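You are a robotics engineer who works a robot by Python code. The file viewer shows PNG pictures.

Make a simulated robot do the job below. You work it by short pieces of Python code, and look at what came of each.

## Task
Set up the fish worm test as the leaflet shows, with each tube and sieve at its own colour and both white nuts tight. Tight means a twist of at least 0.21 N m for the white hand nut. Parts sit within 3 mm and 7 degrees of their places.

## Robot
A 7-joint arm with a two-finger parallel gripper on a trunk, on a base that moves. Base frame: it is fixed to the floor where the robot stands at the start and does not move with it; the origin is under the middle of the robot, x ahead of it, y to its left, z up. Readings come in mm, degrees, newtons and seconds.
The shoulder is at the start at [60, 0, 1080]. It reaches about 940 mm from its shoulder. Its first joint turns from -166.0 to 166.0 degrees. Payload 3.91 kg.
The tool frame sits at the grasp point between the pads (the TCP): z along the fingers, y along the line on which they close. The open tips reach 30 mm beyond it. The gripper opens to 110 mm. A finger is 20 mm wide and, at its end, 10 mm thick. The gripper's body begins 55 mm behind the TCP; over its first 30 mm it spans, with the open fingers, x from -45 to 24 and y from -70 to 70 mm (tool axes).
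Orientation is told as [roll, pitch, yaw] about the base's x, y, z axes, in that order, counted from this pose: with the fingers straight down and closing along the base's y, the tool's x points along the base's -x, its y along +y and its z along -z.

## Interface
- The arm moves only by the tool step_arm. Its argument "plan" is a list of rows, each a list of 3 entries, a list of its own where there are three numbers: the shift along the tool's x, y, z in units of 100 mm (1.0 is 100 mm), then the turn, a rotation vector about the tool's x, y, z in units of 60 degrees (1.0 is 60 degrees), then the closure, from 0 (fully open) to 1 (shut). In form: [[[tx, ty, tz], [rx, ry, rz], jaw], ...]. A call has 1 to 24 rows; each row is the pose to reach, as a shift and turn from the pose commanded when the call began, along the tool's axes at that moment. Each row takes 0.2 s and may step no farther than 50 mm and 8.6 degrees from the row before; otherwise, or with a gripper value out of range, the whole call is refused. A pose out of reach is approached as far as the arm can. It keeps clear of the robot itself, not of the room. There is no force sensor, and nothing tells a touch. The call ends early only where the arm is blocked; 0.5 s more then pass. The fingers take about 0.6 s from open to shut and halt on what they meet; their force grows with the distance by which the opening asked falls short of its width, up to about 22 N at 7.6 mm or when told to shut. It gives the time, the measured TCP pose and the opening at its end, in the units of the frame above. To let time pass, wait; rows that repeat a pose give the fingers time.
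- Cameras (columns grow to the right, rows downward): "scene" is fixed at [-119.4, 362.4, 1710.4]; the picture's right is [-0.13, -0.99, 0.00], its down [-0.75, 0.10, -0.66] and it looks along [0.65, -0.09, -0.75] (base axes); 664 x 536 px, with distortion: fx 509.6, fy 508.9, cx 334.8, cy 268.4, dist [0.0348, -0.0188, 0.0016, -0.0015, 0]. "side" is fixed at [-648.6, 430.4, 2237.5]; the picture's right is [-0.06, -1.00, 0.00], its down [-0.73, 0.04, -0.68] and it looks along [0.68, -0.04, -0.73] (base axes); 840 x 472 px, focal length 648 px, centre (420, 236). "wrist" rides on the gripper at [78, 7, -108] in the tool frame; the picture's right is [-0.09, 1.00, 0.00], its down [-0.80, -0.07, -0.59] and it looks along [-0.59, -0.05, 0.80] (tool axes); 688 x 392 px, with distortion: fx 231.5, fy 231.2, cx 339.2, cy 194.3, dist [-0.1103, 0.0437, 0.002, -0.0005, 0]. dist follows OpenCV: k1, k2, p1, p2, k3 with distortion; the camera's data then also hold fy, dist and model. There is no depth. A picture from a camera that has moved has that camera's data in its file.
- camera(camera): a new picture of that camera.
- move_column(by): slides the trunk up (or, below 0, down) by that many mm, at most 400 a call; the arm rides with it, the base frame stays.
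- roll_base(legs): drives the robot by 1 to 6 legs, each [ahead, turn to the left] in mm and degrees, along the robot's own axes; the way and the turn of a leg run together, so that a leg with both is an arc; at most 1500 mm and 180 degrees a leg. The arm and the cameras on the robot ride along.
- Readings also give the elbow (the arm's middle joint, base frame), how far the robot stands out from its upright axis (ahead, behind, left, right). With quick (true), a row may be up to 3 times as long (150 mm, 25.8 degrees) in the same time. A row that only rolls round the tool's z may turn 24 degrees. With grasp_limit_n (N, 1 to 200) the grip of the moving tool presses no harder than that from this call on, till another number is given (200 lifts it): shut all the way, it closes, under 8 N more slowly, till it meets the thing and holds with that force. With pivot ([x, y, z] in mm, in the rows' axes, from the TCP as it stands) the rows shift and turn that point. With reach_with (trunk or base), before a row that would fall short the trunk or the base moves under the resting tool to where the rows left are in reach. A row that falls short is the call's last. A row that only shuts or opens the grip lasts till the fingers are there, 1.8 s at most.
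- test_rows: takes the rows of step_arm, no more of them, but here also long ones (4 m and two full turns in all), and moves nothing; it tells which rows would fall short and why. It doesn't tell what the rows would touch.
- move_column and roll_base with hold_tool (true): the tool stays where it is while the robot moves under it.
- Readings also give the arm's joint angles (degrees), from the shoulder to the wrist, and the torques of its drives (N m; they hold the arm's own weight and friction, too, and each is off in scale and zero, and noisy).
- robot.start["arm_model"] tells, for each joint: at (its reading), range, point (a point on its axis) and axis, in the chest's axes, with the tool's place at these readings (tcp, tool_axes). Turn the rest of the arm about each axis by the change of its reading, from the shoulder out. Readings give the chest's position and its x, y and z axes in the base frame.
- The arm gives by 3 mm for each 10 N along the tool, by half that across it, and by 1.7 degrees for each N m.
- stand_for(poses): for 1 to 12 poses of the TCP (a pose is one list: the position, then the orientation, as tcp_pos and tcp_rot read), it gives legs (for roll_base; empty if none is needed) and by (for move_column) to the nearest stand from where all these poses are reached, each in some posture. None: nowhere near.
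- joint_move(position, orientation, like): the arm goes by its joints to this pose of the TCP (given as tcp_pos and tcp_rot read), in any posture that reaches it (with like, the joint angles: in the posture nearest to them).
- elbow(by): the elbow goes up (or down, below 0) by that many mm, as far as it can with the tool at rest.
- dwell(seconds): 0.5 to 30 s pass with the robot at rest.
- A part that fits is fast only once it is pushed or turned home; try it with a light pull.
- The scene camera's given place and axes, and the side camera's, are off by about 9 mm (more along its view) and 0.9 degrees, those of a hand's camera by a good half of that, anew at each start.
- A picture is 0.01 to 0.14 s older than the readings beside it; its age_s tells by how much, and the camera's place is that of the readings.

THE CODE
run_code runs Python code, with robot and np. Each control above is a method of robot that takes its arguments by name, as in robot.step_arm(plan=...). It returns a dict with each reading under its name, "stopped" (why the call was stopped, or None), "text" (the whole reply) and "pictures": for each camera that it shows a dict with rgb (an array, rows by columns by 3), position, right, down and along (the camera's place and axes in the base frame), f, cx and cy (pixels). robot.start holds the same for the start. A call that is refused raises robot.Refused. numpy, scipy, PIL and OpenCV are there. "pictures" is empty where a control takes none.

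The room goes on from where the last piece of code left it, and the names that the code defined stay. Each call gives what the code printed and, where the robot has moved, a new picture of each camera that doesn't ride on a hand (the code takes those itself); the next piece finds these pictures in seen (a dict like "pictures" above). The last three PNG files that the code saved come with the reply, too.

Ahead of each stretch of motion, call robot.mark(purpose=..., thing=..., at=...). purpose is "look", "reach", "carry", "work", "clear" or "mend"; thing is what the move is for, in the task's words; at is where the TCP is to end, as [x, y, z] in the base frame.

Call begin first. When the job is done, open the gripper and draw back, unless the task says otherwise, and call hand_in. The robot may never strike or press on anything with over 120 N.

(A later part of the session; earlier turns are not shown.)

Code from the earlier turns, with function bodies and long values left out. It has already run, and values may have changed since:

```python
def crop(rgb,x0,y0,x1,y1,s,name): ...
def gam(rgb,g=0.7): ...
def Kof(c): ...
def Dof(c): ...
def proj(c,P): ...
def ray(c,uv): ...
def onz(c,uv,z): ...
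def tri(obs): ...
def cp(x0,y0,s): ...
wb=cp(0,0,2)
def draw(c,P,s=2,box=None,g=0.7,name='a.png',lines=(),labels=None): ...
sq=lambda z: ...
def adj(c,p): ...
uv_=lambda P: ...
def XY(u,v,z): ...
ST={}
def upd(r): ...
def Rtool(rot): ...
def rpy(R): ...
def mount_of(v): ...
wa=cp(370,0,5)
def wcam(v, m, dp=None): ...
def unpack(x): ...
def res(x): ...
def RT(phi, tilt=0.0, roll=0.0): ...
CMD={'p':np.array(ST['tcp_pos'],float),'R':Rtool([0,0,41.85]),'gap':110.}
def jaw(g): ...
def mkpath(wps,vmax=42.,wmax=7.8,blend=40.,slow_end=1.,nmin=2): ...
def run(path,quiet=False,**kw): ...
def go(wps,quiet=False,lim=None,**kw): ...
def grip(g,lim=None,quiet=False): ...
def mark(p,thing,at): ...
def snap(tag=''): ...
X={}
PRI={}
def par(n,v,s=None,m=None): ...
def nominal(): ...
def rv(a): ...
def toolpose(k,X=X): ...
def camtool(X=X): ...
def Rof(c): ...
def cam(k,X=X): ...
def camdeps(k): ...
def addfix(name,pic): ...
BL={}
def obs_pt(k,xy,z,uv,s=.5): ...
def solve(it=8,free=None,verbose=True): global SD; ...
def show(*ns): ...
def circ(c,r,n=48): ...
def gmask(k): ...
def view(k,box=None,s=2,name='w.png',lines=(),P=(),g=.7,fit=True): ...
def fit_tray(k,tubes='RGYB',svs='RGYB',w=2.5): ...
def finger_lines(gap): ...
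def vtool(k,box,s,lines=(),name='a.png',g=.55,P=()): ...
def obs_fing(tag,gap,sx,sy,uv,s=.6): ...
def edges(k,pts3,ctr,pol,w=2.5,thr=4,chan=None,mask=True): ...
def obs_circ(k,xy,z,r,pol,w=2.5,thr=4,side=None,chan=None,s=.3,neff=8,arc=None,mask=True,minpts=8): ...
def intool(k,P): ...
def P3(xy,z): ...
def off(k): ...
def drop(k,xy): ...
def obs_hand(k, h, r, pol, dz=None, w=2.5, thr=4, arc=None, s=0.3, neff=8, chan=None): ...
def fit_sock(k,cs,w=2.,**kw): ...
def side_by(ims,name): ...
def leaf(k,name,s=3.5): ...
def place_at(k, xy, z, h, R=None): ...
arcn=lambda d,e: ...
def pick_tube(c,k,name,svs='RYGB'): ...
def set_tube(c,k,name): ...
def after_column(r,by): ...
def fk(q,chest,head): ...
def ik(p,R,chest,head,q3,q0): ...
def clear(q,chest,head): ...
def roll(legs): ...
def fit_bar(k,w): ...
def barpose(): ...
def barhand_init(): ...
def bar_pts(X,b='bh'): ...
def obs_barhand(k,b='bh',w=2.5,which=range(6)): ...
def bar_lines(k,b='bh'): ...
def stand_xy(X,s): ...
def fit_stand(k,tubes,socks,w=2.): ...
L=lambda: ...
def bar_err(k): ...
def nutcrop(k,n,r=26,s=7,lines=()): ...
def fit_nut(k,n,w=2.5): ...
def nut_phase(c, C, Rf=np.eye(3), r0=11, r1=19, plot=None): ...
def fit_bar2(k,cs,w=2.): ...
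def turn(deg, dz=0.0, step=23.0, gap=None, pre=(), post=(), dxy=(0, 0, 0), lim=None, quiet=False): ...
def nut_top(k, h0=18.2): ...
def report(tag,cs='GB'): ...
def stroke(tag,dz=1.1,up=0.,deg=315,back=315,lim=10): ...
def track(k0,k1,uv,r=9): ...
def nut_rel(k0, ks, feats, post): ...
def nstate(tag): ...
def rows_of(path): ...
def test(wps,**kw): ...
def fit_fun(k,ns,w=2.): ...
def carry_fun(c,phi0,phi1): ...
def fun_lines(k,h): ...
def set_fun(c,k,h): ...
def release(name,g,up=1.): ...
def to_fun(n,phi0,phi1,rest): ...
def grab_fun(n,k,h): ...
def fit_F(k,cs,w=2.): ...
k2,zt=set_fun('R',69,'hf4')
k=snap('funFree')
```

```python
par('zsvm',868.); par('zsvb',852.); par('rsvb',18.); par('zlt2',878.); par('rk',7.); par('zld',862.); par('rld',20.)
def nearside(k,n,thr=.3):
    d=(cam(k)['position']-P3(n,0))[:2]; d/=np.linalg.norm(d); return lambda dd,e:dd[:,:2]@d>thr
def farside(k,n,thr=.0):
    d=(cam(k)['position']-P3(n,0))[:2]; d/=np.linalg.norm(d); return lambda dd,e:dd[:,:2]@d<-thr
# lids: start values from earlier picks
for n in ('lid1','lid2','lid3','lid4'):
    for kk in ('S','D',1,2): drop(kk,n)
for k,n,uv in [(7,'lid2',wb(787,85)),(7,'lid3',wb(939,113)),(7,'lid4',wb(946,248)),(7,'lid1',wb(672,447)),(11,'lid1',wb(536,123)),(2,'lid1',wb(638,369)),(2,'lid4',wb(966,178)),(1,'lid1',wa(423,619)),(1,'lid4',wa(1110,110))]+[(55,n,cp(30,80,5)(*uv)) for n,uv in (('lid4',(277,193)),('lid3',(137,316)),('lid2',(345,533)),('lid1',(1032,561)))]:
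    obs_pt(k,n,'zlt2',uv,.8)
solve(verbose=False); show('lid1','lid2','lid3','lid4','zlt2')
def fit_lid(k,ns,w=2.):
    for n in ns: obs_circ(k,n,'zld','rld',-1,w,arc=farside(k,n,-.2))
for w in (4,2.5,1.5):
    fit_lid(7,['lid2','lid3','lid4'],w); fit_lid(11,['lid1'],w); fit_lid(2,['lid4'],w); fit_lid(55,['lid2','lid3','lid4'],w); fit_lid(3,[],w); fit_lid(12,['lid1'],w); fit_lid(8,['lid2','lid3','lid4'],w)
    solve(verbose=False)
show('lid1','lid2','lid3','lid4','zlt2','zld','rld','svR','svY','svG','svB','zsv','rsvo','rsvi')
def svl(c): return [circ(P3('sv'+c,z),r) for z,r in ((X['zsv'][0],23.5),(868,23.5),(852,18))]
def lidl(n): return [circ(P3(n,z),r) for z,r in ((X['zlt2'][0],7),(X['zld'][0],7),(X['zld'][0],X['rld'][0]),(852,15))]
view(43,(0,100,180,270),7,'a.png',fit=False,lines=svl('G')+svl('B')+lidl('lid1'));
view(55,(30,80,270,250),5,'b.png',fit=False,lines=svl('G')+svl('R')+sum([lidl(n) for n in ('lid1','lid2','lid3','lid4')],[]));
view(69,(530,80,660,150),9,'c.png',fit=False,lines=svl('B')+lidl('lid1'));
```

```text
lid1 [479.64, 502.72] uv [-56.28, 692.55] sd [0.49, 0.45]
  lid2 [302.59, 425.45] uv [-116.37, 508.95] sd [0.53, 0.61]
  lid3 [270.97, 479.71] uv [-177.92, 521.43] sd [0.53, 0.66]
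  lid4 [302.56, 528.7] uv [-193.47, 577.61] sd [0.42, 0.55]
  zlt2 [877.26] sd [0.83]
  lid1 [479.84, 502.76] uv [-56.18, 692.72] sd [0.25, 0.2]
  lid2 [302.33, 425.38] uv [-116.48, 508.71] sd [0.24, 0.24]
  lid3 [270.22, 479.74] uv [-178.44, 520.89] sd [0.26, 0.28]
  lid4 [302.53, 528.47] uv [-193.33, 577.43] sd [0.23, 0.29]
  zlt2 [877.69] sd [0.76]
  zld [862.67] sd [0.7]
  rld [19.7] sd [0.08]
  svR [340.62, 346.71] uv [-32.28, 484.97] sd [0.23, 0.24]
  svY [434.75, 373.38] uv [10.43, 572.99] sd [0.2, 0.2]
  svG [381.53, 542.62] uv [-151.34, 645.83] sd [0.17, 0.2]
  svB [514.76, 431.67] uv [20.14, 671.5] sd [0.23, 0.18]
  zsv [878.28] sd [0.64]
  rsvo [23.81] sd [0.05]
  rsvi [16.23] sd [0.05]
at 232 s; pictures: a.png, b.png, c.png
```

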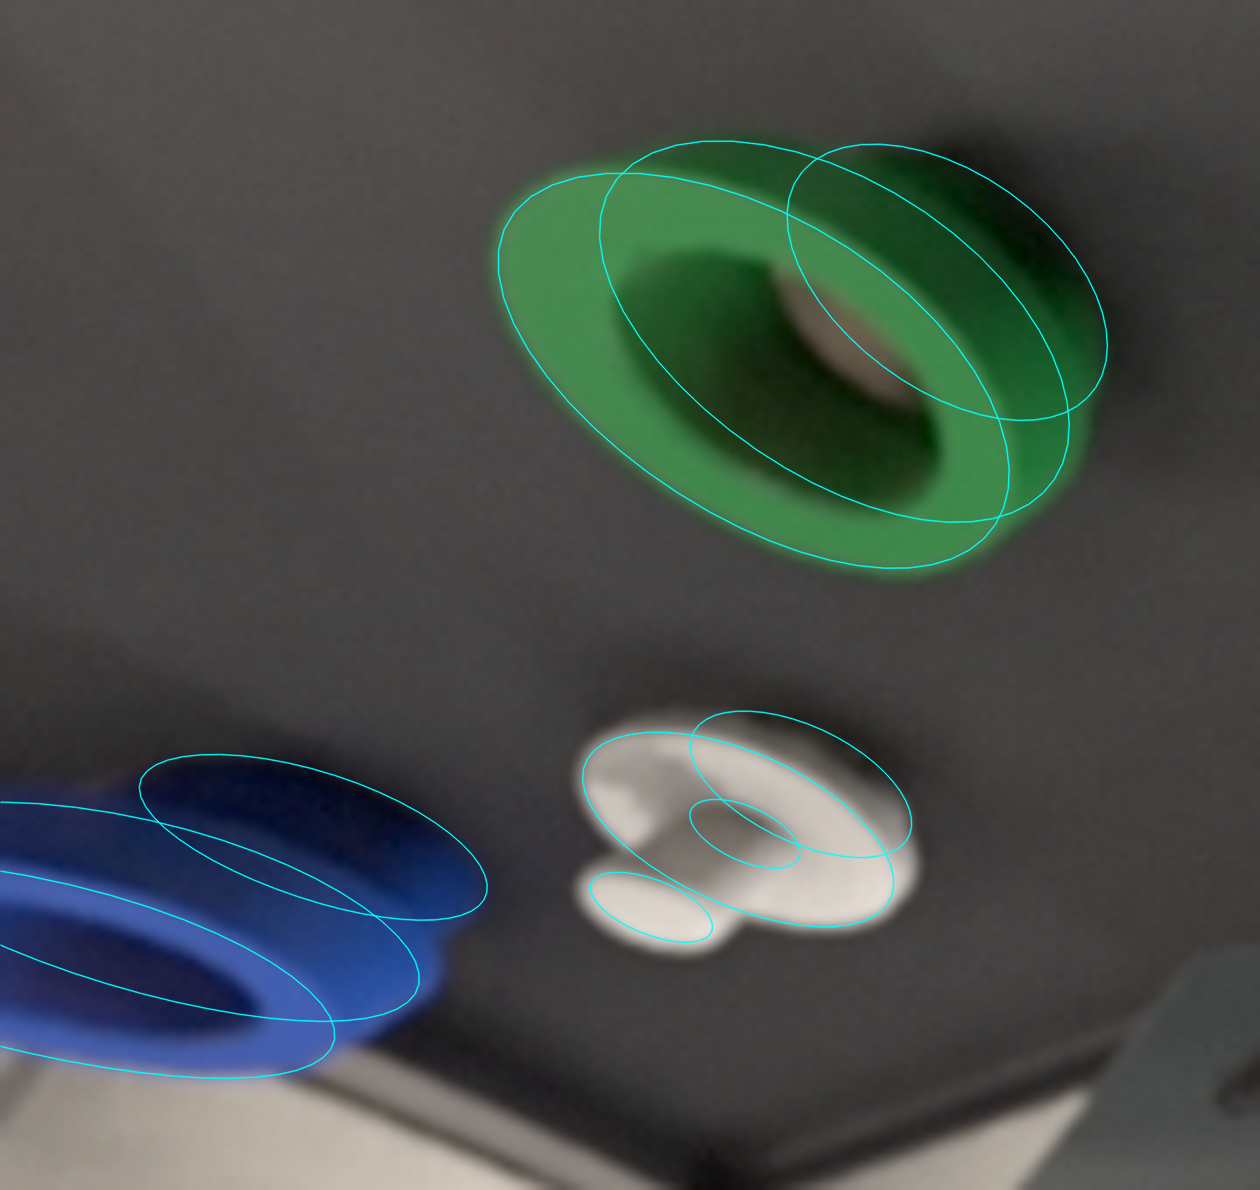

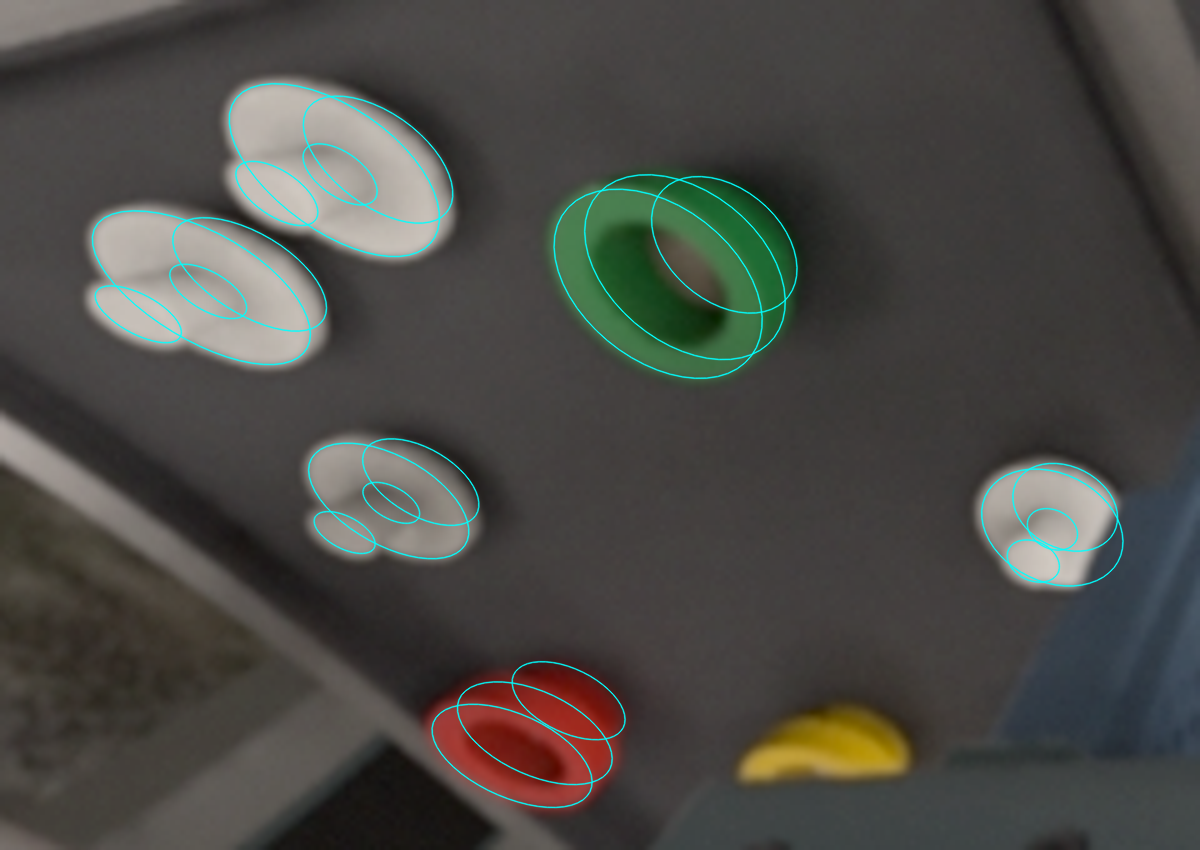

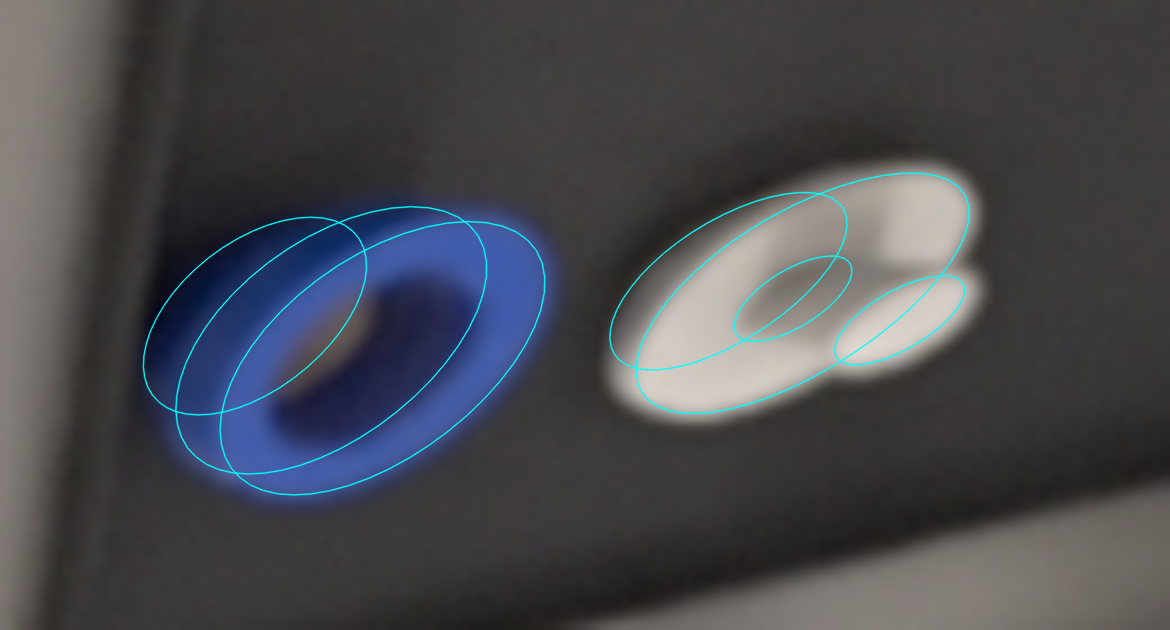

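```python
mark('clear','funnel',CMD['p']+[0,0,70])
go([(CMD['p']+[0,0,70],None,60)],quiet=True)
mark('reach','blue sieve',P3('svB',898.3))
roll([[-85,0]])
s=P3('svB',0)
wps=[(XY(150,560,1075),RT(-10),64),(s+[0,0,1010],RT(0)),(s+[0,0,940],None)]
print(ST['joint angles'])
test(wps)
for nm,p in (('svR',P3('svR',898)),('svG',P3('svG',898)),('lid3',P3('lid3',895))):
    try: test([(XY(150,560,1075),RT(-10),64),(p+[0,0,120],RT(0)),(p,None)]); print(nm,'ok')
    except RuntimeError: print(nm,'no')
```

```text
stopped None t 234.8 chest [ 101.2  139.5 1164.4] head 41.93 41.98 tcp [ 356.5  436.7 1090.6] [0.0, -0.2, 27.1]
[-71.6, -18.9, -111.5, 130.8, -25.1, 44.9, -7.6]
svR ok
svG ok
would fall short: row 16, 17 (row 16: joint 1, 2 at its end (1 is at the shoulder); short by 22.0 mm and 0.0 degrees; another posture of the arm reaches the last pose; with reach_with the robot looks for a place from which the rows are in reach)
lid3 no
at 235 s; pictures: scene, side
```

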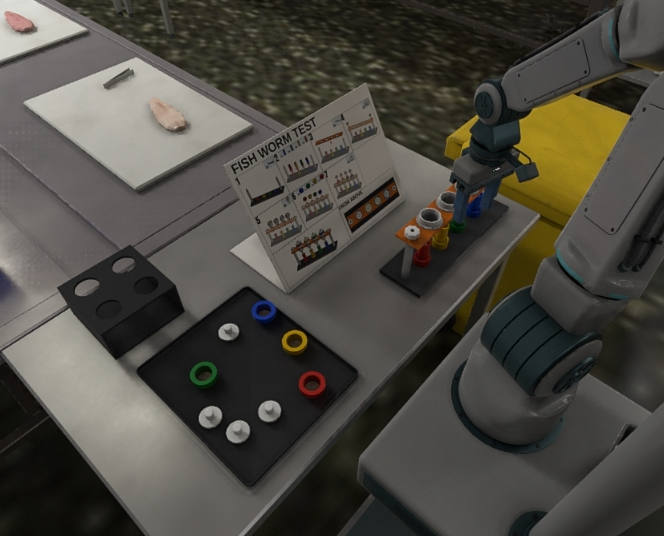

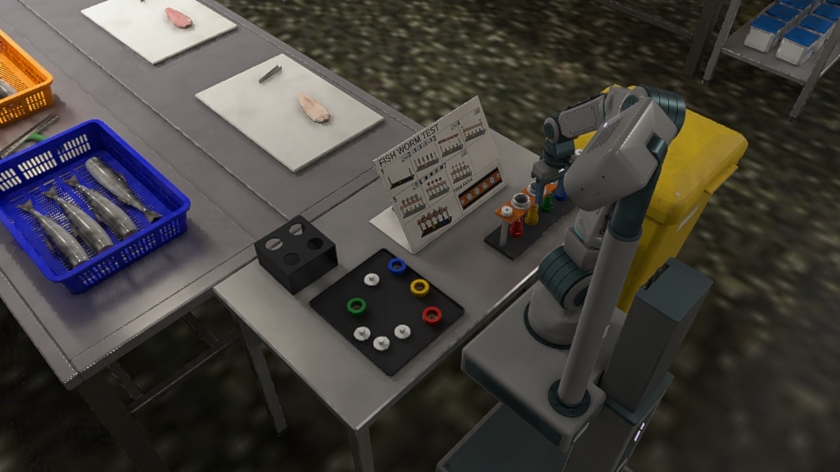

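```python
chest=np.array(ST['chest position']); qa=np.array(ST['joint angles'])
tgt=XY(20,620,1060)
qb,c=ik(tgt,RT(0),chest,41.95,0,np.array([-10,20,0,110,0,50,10.])); print(qb,c)
for t in np.linspace(0,1,9):
    P,A,p,R=fk(qa+(qb-qa)*t,chest,41.95); print(round(t,2),uv_(p),'tip',uv_(p+R[:,2]*30),rpy(R),'elbow',uv_(P[3]))
```

```text
[-10.7  21.    0.  118.3  -0.   40.7  10.9] 1.166322271483378e-25
0.0 [ 358.8  435.6 1090.8] tip [ 358.8  435.7 1060.8] [ 0.1 -0.  26.9] elbow [ 241.5  190.4 1519.5]
0.12 [ 340.5  474.7 1132.7] tip [ 343.   477.  1102.9] [-3.6 -5.6 28. ] elbow [ 204.   191.3 1532.1]
0.25 [ 311.   510.8 1163.1] tip [ 315.5  514.8 1133.7] [-6.9 -9.3 30. ] elbow [ 167.5  200.6 1540.5]
0.38 [ 272.7  544.3 1178.1] tip [ 278.5  549.2 1149.1] [ -9.5 -11.2  32.5] elbow [ 134.2  217.6 1544.5]
0.5 [ 228.1  574.  1176.2] tip [ 234.4  579.2 1147.3] [-11.  -11.4  35.2] elbow [ 105.9  241.3 1544. ]
0.62 [ 179.6  598.2 1158.6] tip [ 185.6  602.9 1129.6] [-10.9 -10.   37.6] elbow [  84.3  269.9 1539.4]
0.75 [ 128.6  614.6 1129.1] tip [ 133.5  618.2 1099.7] [-9.1 -7.5 39.5] elbow [  70.5  301.9 1531.1]
0.88 [  75.5  621.8 1093.7] tip [  78.4  623.9 1064. ] [-5.5 -4.  40.8] elbow [  65.2  335.1 1519.6]
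1.0 [  20.  620. 1060.] tip [  20.  620. 1030.] [ 0.   0.  41.7] elbow [  68.6  367.8 1505.7]
at 235 s; pictures: none, as the robot has not moved
```

```python
tgt=XY(20,655,1035); qb,c=ik(tgt,RT(0),chest,41.95,0,qb)
r=upd(robot.joint_move(position=tgt.round(1).tolist(),orientation=[0,0,41.7],like=np.round(qb,1).tolist()))
print(r['stopped'],r['clock'],r['tcp_pos'],r['tcp_rot'],r['joint angles'],r['chest position'])
assert not r['stopped']
CMD['p']=tgt.round(1); CMD['R']=RT(0); OF=np.zeros(3)
go([(P3('svB',975),RT(0),64),(P3('svB',940),None)],blend=25)
k=snap('aboveSvB'); nominal()
for w in (3,1.5): fit_tray(k,'','RYGB',w); fit_lid(k,['lid1'],w); solve(verbose=False)
print(k,intool(k,P3('svB','zsv')),off(k))
view(k,None,2,'w.png');
```

```text
None 238.6 [502.6, 421.2, 1033.4] [-0.2, 0.0, 41.8] [-10.0, 27.4, -0.3, 112.8, 0.0, 39.8, 9.9] [171.3, 19.8, 1163.5]
rows 4 t 239.9 uvz [ 21.5 672.1 939.6] err [ 1.4  0.6 -0.4] [-0.22, -0.06, 0.1] gap 63.8 q [-9.5, 40.0, -0.2, 110.6, 0.1, 29.4, 9.4] tq [-0.06, -13.51, -0.87, -2.78, 0.03, 0.03, 0.06] chestz 1163.5
72 [ 0.1  1.2 61.3] [ 0.9 -0.6 -0.5]
at 240 s; pictures: scene, side, w.png
```

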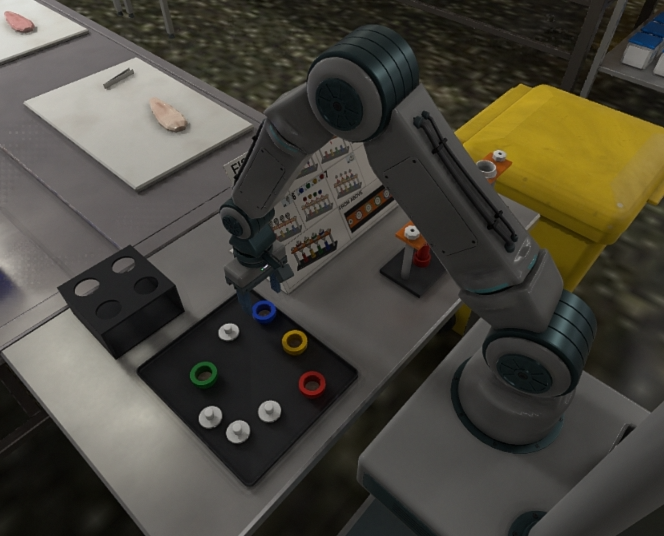

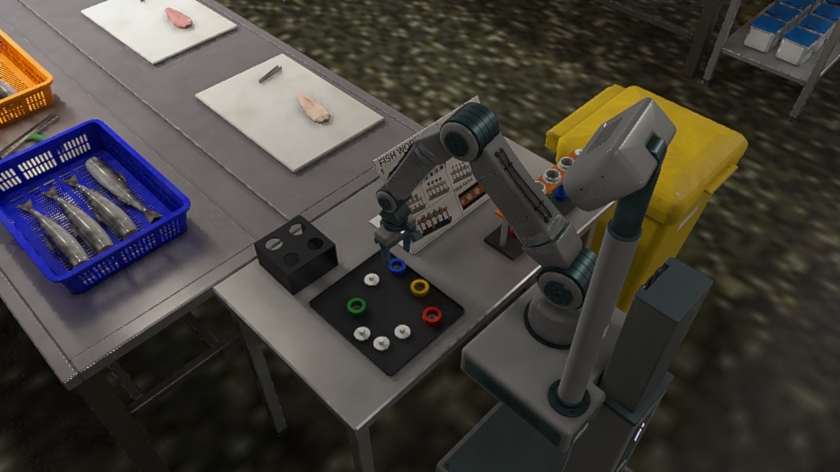

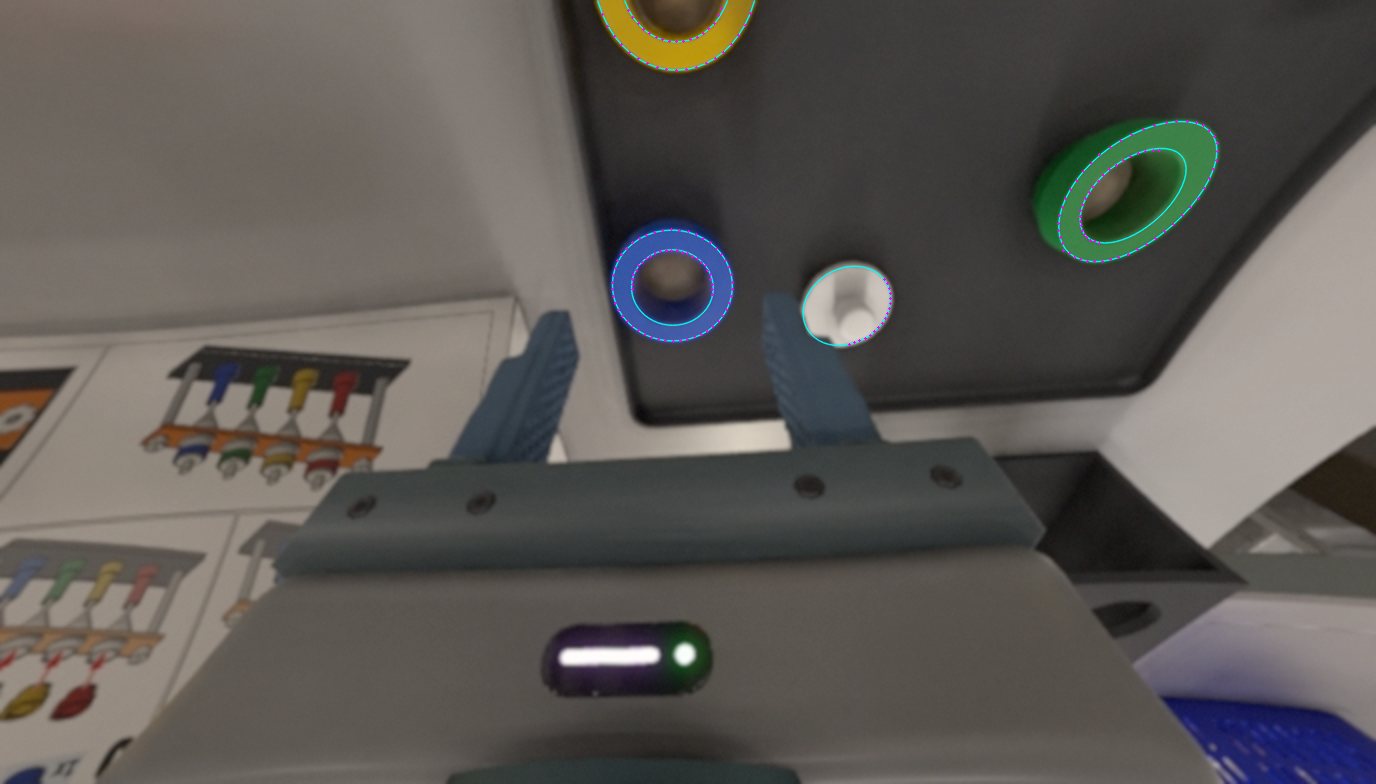

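```python
NAME={'R':'red','Y':'yellow','G':'green','B':'blue'}
def grab_sv(c,k):
    e=intool(k,P3('sv'+c,'zsv')); assert np.hypot(*e[:2])<5; h='hs'+c
    tg=CMD['p']+toolpose(k)[1]@(e-[0,0,19.8])
    mark('reach',NAME[c]+' sieve',tg)
    go([(tg,None,60)],vmax=24,quiet=True); grip(41.5)
    k=snap('gripS'+c); nominal(); par(h,[0,0,20.],[50,.2,50]); BL[h+'z']=([h,'zsv','v%d'%k],lambda X,k=k:(toolpose(k,X)[0][2]-X[h][2]-X['zsv'])/.2)
    for w in (3,1.5):
        obs_hand(k,h,'rsvi',1,w=w,arc=lambda d:d[:,0]>-.1); obs_hand(k,h,'rsvo',-1,w=w,arc=lambda d:d[:,0]<-.5); solve(free=[h,'v%d'%k],verbose=False)
    show(h); assert 45<ST['finger_gap']<49.5
    return k
def carry(name,t,phi0,phi1,zh,zt=1100):
    p0=CMD['p'].copy(); mark('carry',name,t)
    pu=uv_(p0); t=np.r_[t[:2],0]
    wps=[(np.r_[p0[:2],985],None),(XY(190,(pu[1]+522)/2,zt),RT((phi0+phi1)/2)),(t+[0,0,zt]-OF,RT(phi1)),(t+[0,0,zh]-OF,None)]
    test(wps); go(wps,blend=45,vmax=44)
    k=snap('over '+name); nominal(); return k
def sv_lines(k,h):
    p,R=toolpose(k); return [circ(X[h]+[0,0,z],r)@R.T+p for z,r in((0,24),(26,18))]
k1=grab_sv('B',72)
k=carry('blue sieve',P3('FB',1035),0,-45,1082)
for w in (3,1.5):
    fit_F(k,'RYG',w); obs_circ(k,'FB','zF','rfi',1,w,arc=lambda d,e:d@toolpose(k)[1][:,0]>.45,minpts=6); solve(verbose=False)
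print(k,intool(k,P3('FB','zF')),off(k)); show('FB','FG','FY','zF')
view(k,(170,0,510,240),4,'w.png',lines=sv_lines(k,'hsB'));
```

```text
rows 1 t 241.9 uvz [ 20.3 671.9 899.2] err [1.2 0.6 0.7] [-0.22, -0.06, 0.1] gap 46.7 q [-9.6, 45.2, -0.3, 109.8, 0.1, 25.0, 9.4] tq [-0.11, -14.0, -0.81, -2.87, 0.02, 0.06, 0.03] chestz 1163.5
  hsB [0.29, 0.02, 20.73] sd [0.26, 0.12, 0.41]
rows 17 t 245.9 uvz [ 575.   523.5 1082.2] err [ 0.9 -0.5  0.2] [0.19, -0.11, -0.2] gap 46.7 q [43.5, 38.4, -19.1, 85.7, 14.1, 58.3, -20.7] tq [-0.14, -14.9, -2.22, -4.75, 0.05, 0.04, 0.07] chestz 1163.5
74 [ 0.7  0.4 79.2] [ 0.2 -0.9  0.4]
  FB [772.87, -80.07] uv [573.92, 523.79] sd [0.45, 0.36]
  FG [722.97, -26.17] uv [500.48, 522.38] sd [0.36, 0.28]
  FY [674.29, 27.27] uv [428.2, 521.59] sd [0.31, 0.26]
  zF [1003.22] sd [0.75]
at 246 s; pictures: scene, side, w.png
```

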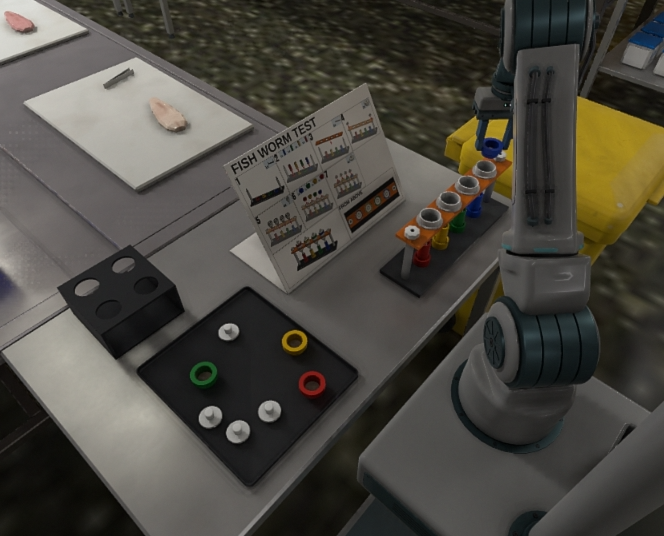

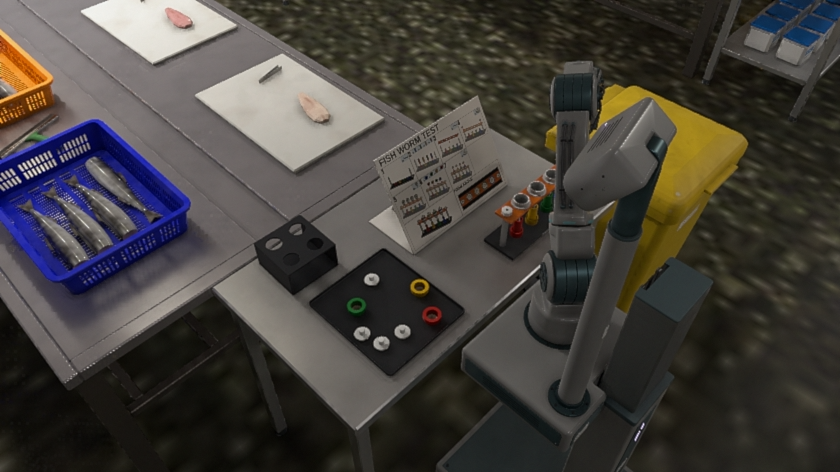

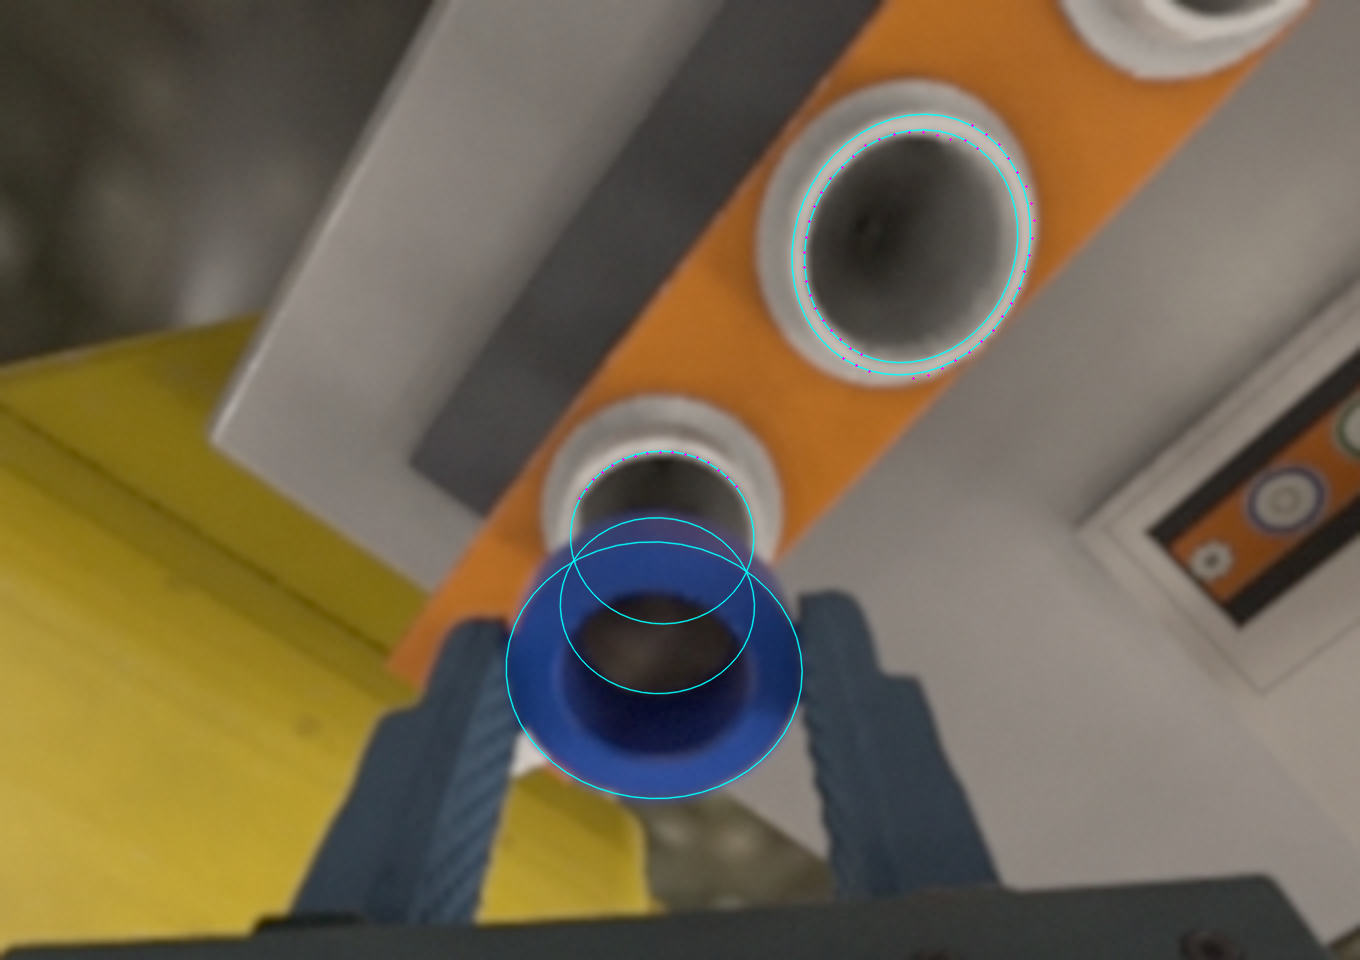

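```python
def set_sv(c,k):
    h='hs'+c; e=intool(k,P3('F'+c,'zF')); assert np.hypot(*e[:2])<4
    tg=CMD['p']+toolpose(k)[1]@(e-X[h]-[0,0,12-.6])
    go([(tg+[0,0,22],None),(tg,None)],vmax=14,slow_end=1.6,blend=4)
    k2=snap('svIn'+c); nominal()
    par('tmp',X[h],[.3,3,10])
    for w in (3,1.5): obs_hand(k2,'tmp','rsvi',1,w=w,arc=lambda d:d[:,0]>-.1); obs_hand(k2,'tmp','rsvo',-1,w=w,arc=lambda d:d[:,0]<-.5); solve(free=['tmp'],verbose=False)
    t=X.pop('tmp'); PRI.pop('tmp'); [BL.pop(b) for b in list(BL) if b[0]=='h' and b[2]=='tmp']
    zt=toolpose(k2)[0][2]-t[2]; print('sieve top',round(zt,2),'in hand',t,off(k2))
    return k2,zt
k2,zt=set_sv('B',74)
view(k2,(170,20,510,240),4,'w.png',lines=sv_lines(k2,'hsB')[:1]);
```

```text
rows 5 t 247.3 uvz [ 574.1  524.4 1035.8] err [0.7 0.2 0.8] [0.19, -0.11, -0.2] gap 46.7 q [44.1, 41.8, -18.0, 87.9, 15.3, 52.7, -21.7] tq [-0.23, -13.87, -2.3, -4.22, -0.01, 0.03, 0.09] chestz 1163.6
sieve top 1012.41 in hand [-0.1 -0.3 22.9] [ 0.3 -0.6  0.3]
at 247 s; pictures: scene, side, w.png
```

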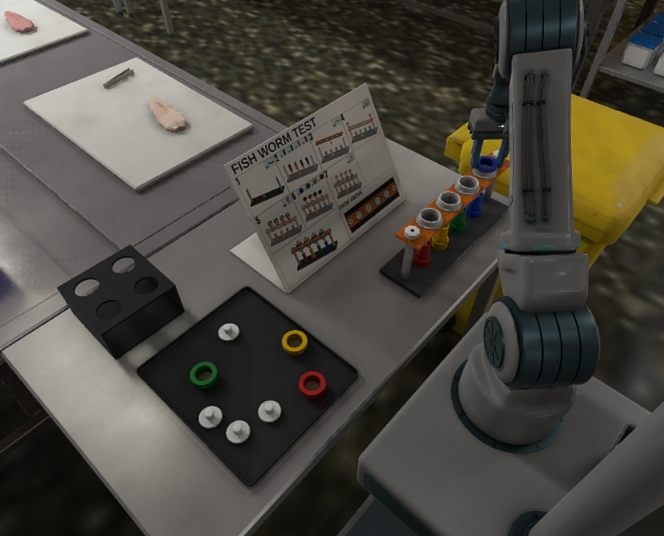

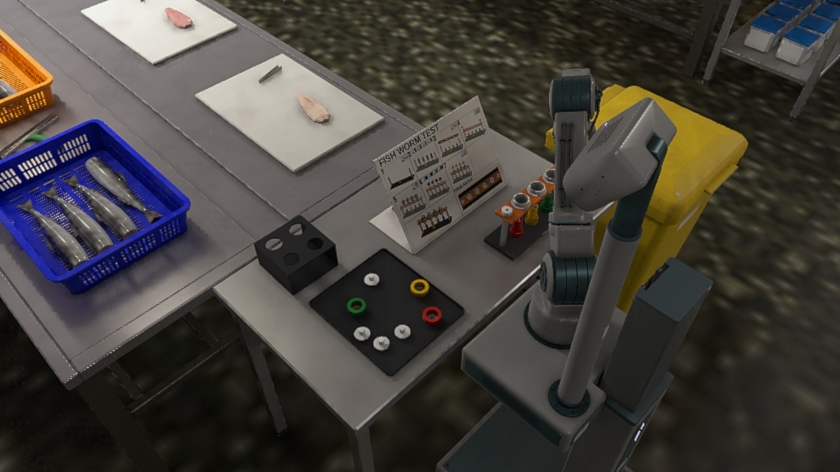

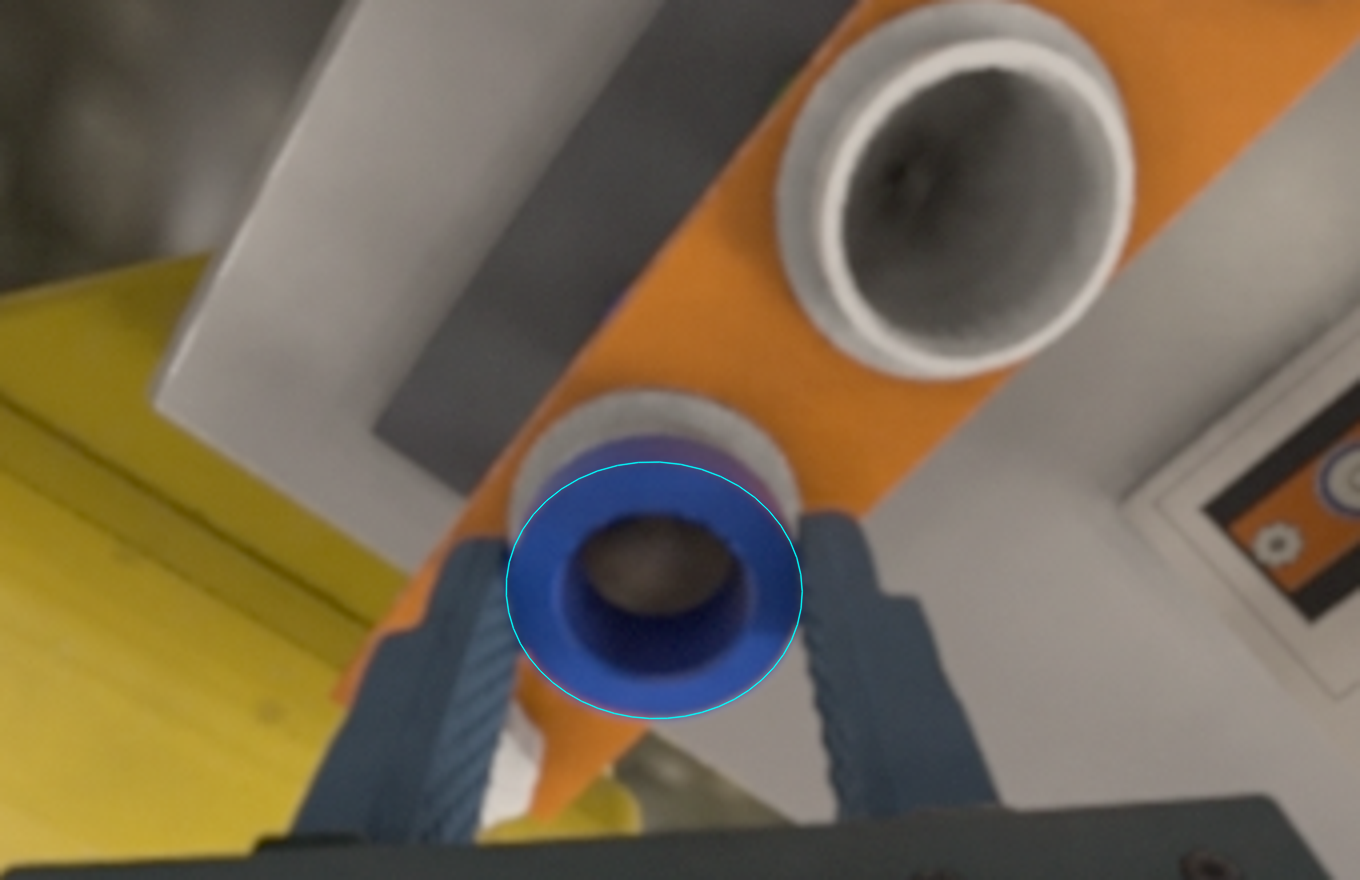

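```python
def to_tray(name,t,phi0,phi1,gap,zh):
    p0=CMD['p'].copy(); mark('reach',name,t); t=np.r_[t[:2],0]
    wps=[(np.r_[p0[:2],1095],None),(XY(190,(uv_(t)[1]+522)/2,1090),RT((phi0+phi1)/2)),(t+[0,0,1010]-OF,RT(phi1),gap),(t+[0,0,zh]-OF,None)]
    test(wps); go(wps,blend=40,vmax=46)
    k=snap('above '+name); nominal(); return k
def set_sv(c,k):
    h='hs'+c; e=intool(k,P3('F'+c,'zF')); assert np.hypot(*e[:2])<4
    tg=CMD['p']+toolpose(k)[1]@(e-X[h]-[0,0,12-1.])
    go([(tg+[0,0,22],None),(tg,None)],vmax=14,slow_end=1.6,blend=4)
    k2=snap('svIn'+c); nominal(); zt=toolpose(k2)[0][2]-X[h][2]; print('sieve top',round(zt,2),off(k2))
    return k2,zt
def over_F(k,c,others):
    for w in (3,1.5):
        fit_F(k,others,w); obs_circ(k,'F'+c,'zF','rfi',1,w,arc=lambda d,e:d@toolpose(k)[1][:,0]>.45,minpts=6); solve(free=['v%d'%k]+['F'+x for x in others+c],verbose=False)
    print(k,intool(k,P3('F'+c,'zF')),off(k))
OF=XY(.8,0,0)
release('blue sieve',61,.3)
kf=snap('svFreeB'); nominal(); view(kf,(170,20,510,240),3,'a.png')
k=to_tray('green sieve',P3('svG',898),-45,0,64,940)
for w in (3,1.5): fit_tray(k,'','RYG',w); fit_lid(k,['lid4','lid3','lid2'],w); solve(free=['v%d'%k,'svG'],verbose=False)
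print(intool(k,P3('svG','zsv')))
k1=grab_sv('G',k)
k=carry('green sieve',P3('FG',1035),0,-45,1082)
over_F(k,'G','RY')
view(k,(170,0,510,240),4,'w.png',lines=sv_lines(k,'hsG'));
```

```text
rows 20 t 252.7 uvz [-152.3  646.9  940. ] err [-0.1  1.   0. ] [-0.07, -0.07, 0.2] gap 64.0 q [-27.3, 43.1, 2.6, 103.5, -3.2, 33.5, 31.8] tq [0.27, -14.6, -0.37, -3.26, 0.07, 0.0, 0.03] chestz 1163.5
[ 0.  -0.6 61.4]
rows 1 t 254.6 uvz [-150.9  646.2  899.4] err [0.6 0.4 1. ] [0.0, 0.0, -0.2] gap 46.3 q [-27.6, 47.9, 2.1, 102.9, -3.2, 29.3, 32.2] tq [-0.02, -14.33, -0.57, -3.15, 0.04, 0.1, 0.0] chestz 1163.5
  hsG [-0.23, -0.01, 20.68] sd [0.26, 0.12, 0.41]
rows 19 t 259.0 uvz [ 499.7  521.1 1082.8] err [-0.  -1.2  0.8] [-0.02, -0.3, 0.1] gap 45.8 q [36.9, 30.1, -19.4, 100.3, 12.3, 51.5, -16.5] tq [0.04, -12.78, -2.25, -4.29, 0.02, 0.01, 0.03] chestz 1163.5
79 [-0.6  0.5 79.8] [-0.6 -1.1  1. ]
at 259 s; pictures: scene, side, a.png, w.png
```

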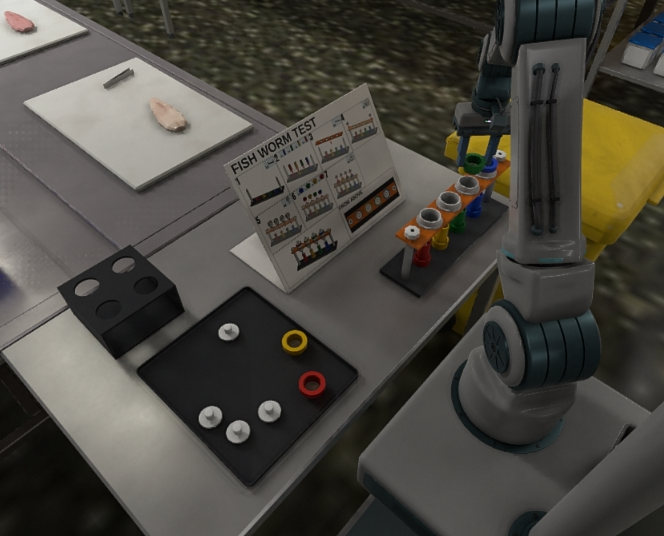

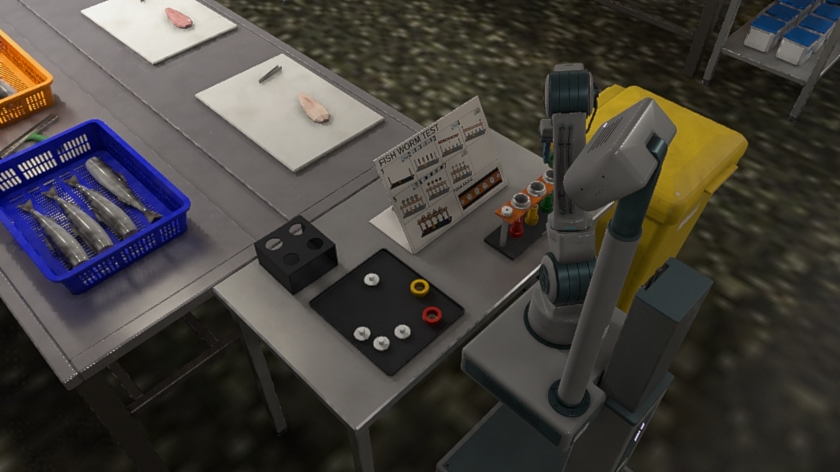

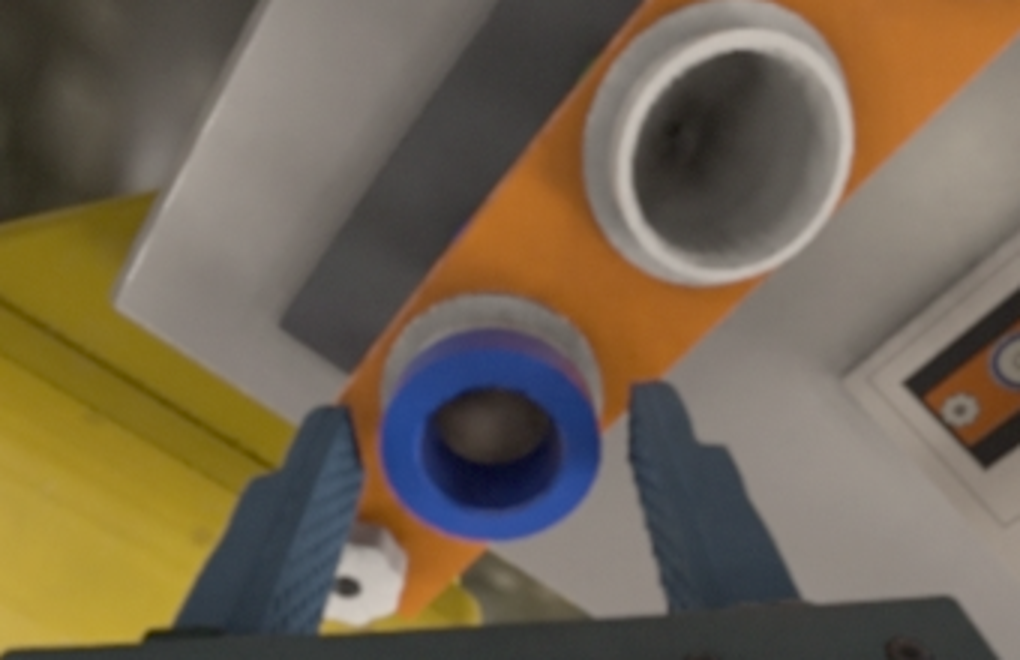

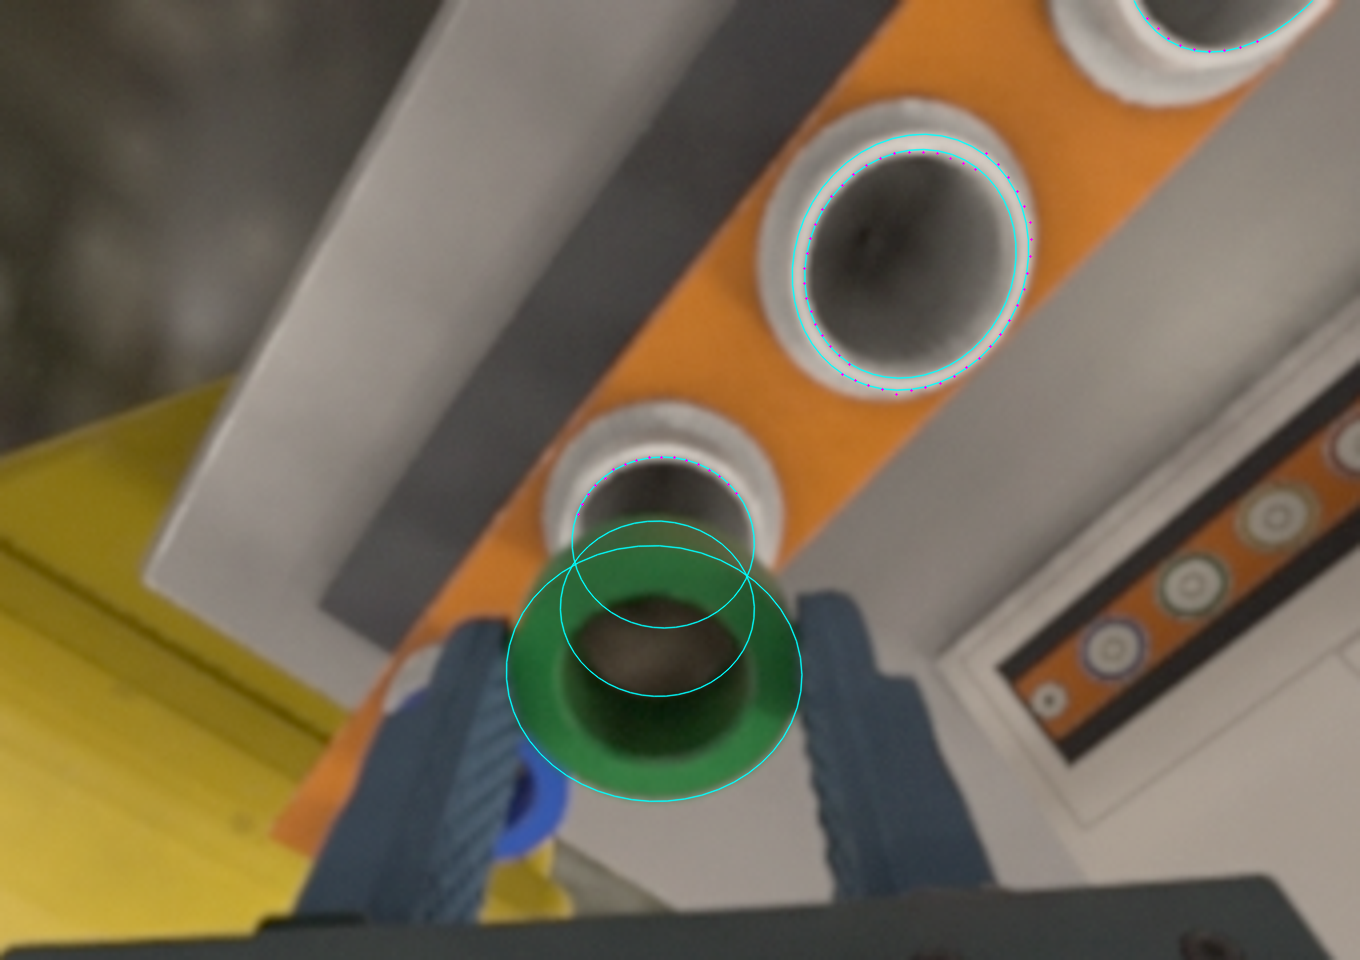

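```python
k2,zt=set_sv('G',79); assert zt<1016.8
release('green sieve',61,.5)
kf=snap('svFreeG'); nominal(); view(kf,(170,20,510,240),3,'a.png')
k=to_tray('yellow sieve',P3('svY',898),-45,0,64,940)
for w in (3,1.5): fit_tray(k,'','RY',w); fit_lid(k,['lid4','lid3','lid2'],w); solve(free=['v%d'%k,'svY'],verbose=False)
print(intool(k,P3('svY','zsv')))
k1=grab_sv('Y',k)
k=carry('yellow sieve',P3('FY',1035),0,-45,1082)
over_F(k,'Y','R')
view(k,(170,0,510,240),4,'w.png',lines=sv_lines(k,'hsY'));
```

```text
rows 5 t 260.3 uvz [ 500.4  522.8 1036.9] err [ 0.6 -0.4  3. ] [-0.11, -0.19, 0.1] gap 46.0 q [38.0, 34.3, -18.0, 102.0, 14.1, 45.7, -17.7] tq [-0.84, -10.91, -1.56, -3.25, 0.17, 0.11, 0.15] chestz 1163.7
sieve top 1015.76 [-0.3 -0.8  2.6]
rows 15 t 264.6 uvz [ 10.1 573.4 939.1] err [ 0.3  0.4 -0.9] [0.08, 0.21, -0.0] gap 63.9 q [-12.0, 32.5, 1.5, 129.0, -1.9, 18.6, 15.3] tq [0.46, -11.35, -0.38, -1.95, 0.1, 0.01, -0.02] chestz 1163.5
[ 0.1 -0.7 61.1]
rows 1 t 266.5 uvz [ 10.2 574.  899.4] err [-0.1  1.2  0.7] [0.15, 0.13, -0.1] gap 47.0 q [-12.2, 38.9, 1.0, 128.2, -2.1, 12.9, 15.4] tq [0.14, -11.87, -0.6, -1.97, 0.02, 0.06, 0.07] chestz 1163.5
  hsY [-0.07, 0.05, 21.1] sd [0.27, 0.12, 0.41]
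rows 14 t 270.1 uvz [ 427.8  521.6 1082.7] err [0.4 0.  0.7] [0.18, -0.31, 0.1] gap 47.0 q [30.3, 23.3, -19.1, 111.4, 10.6, 46.7, -10.1] tq [0.02, -11.44, -1.69, -4.03, 0.06, 0.14, 0.03] chestz 1163.5
84 [ 0.1 -0.9 78.7] [ 0.3  0.1 -0. ]
at 270 s; pictures: scene, side, a.png, w.png
```

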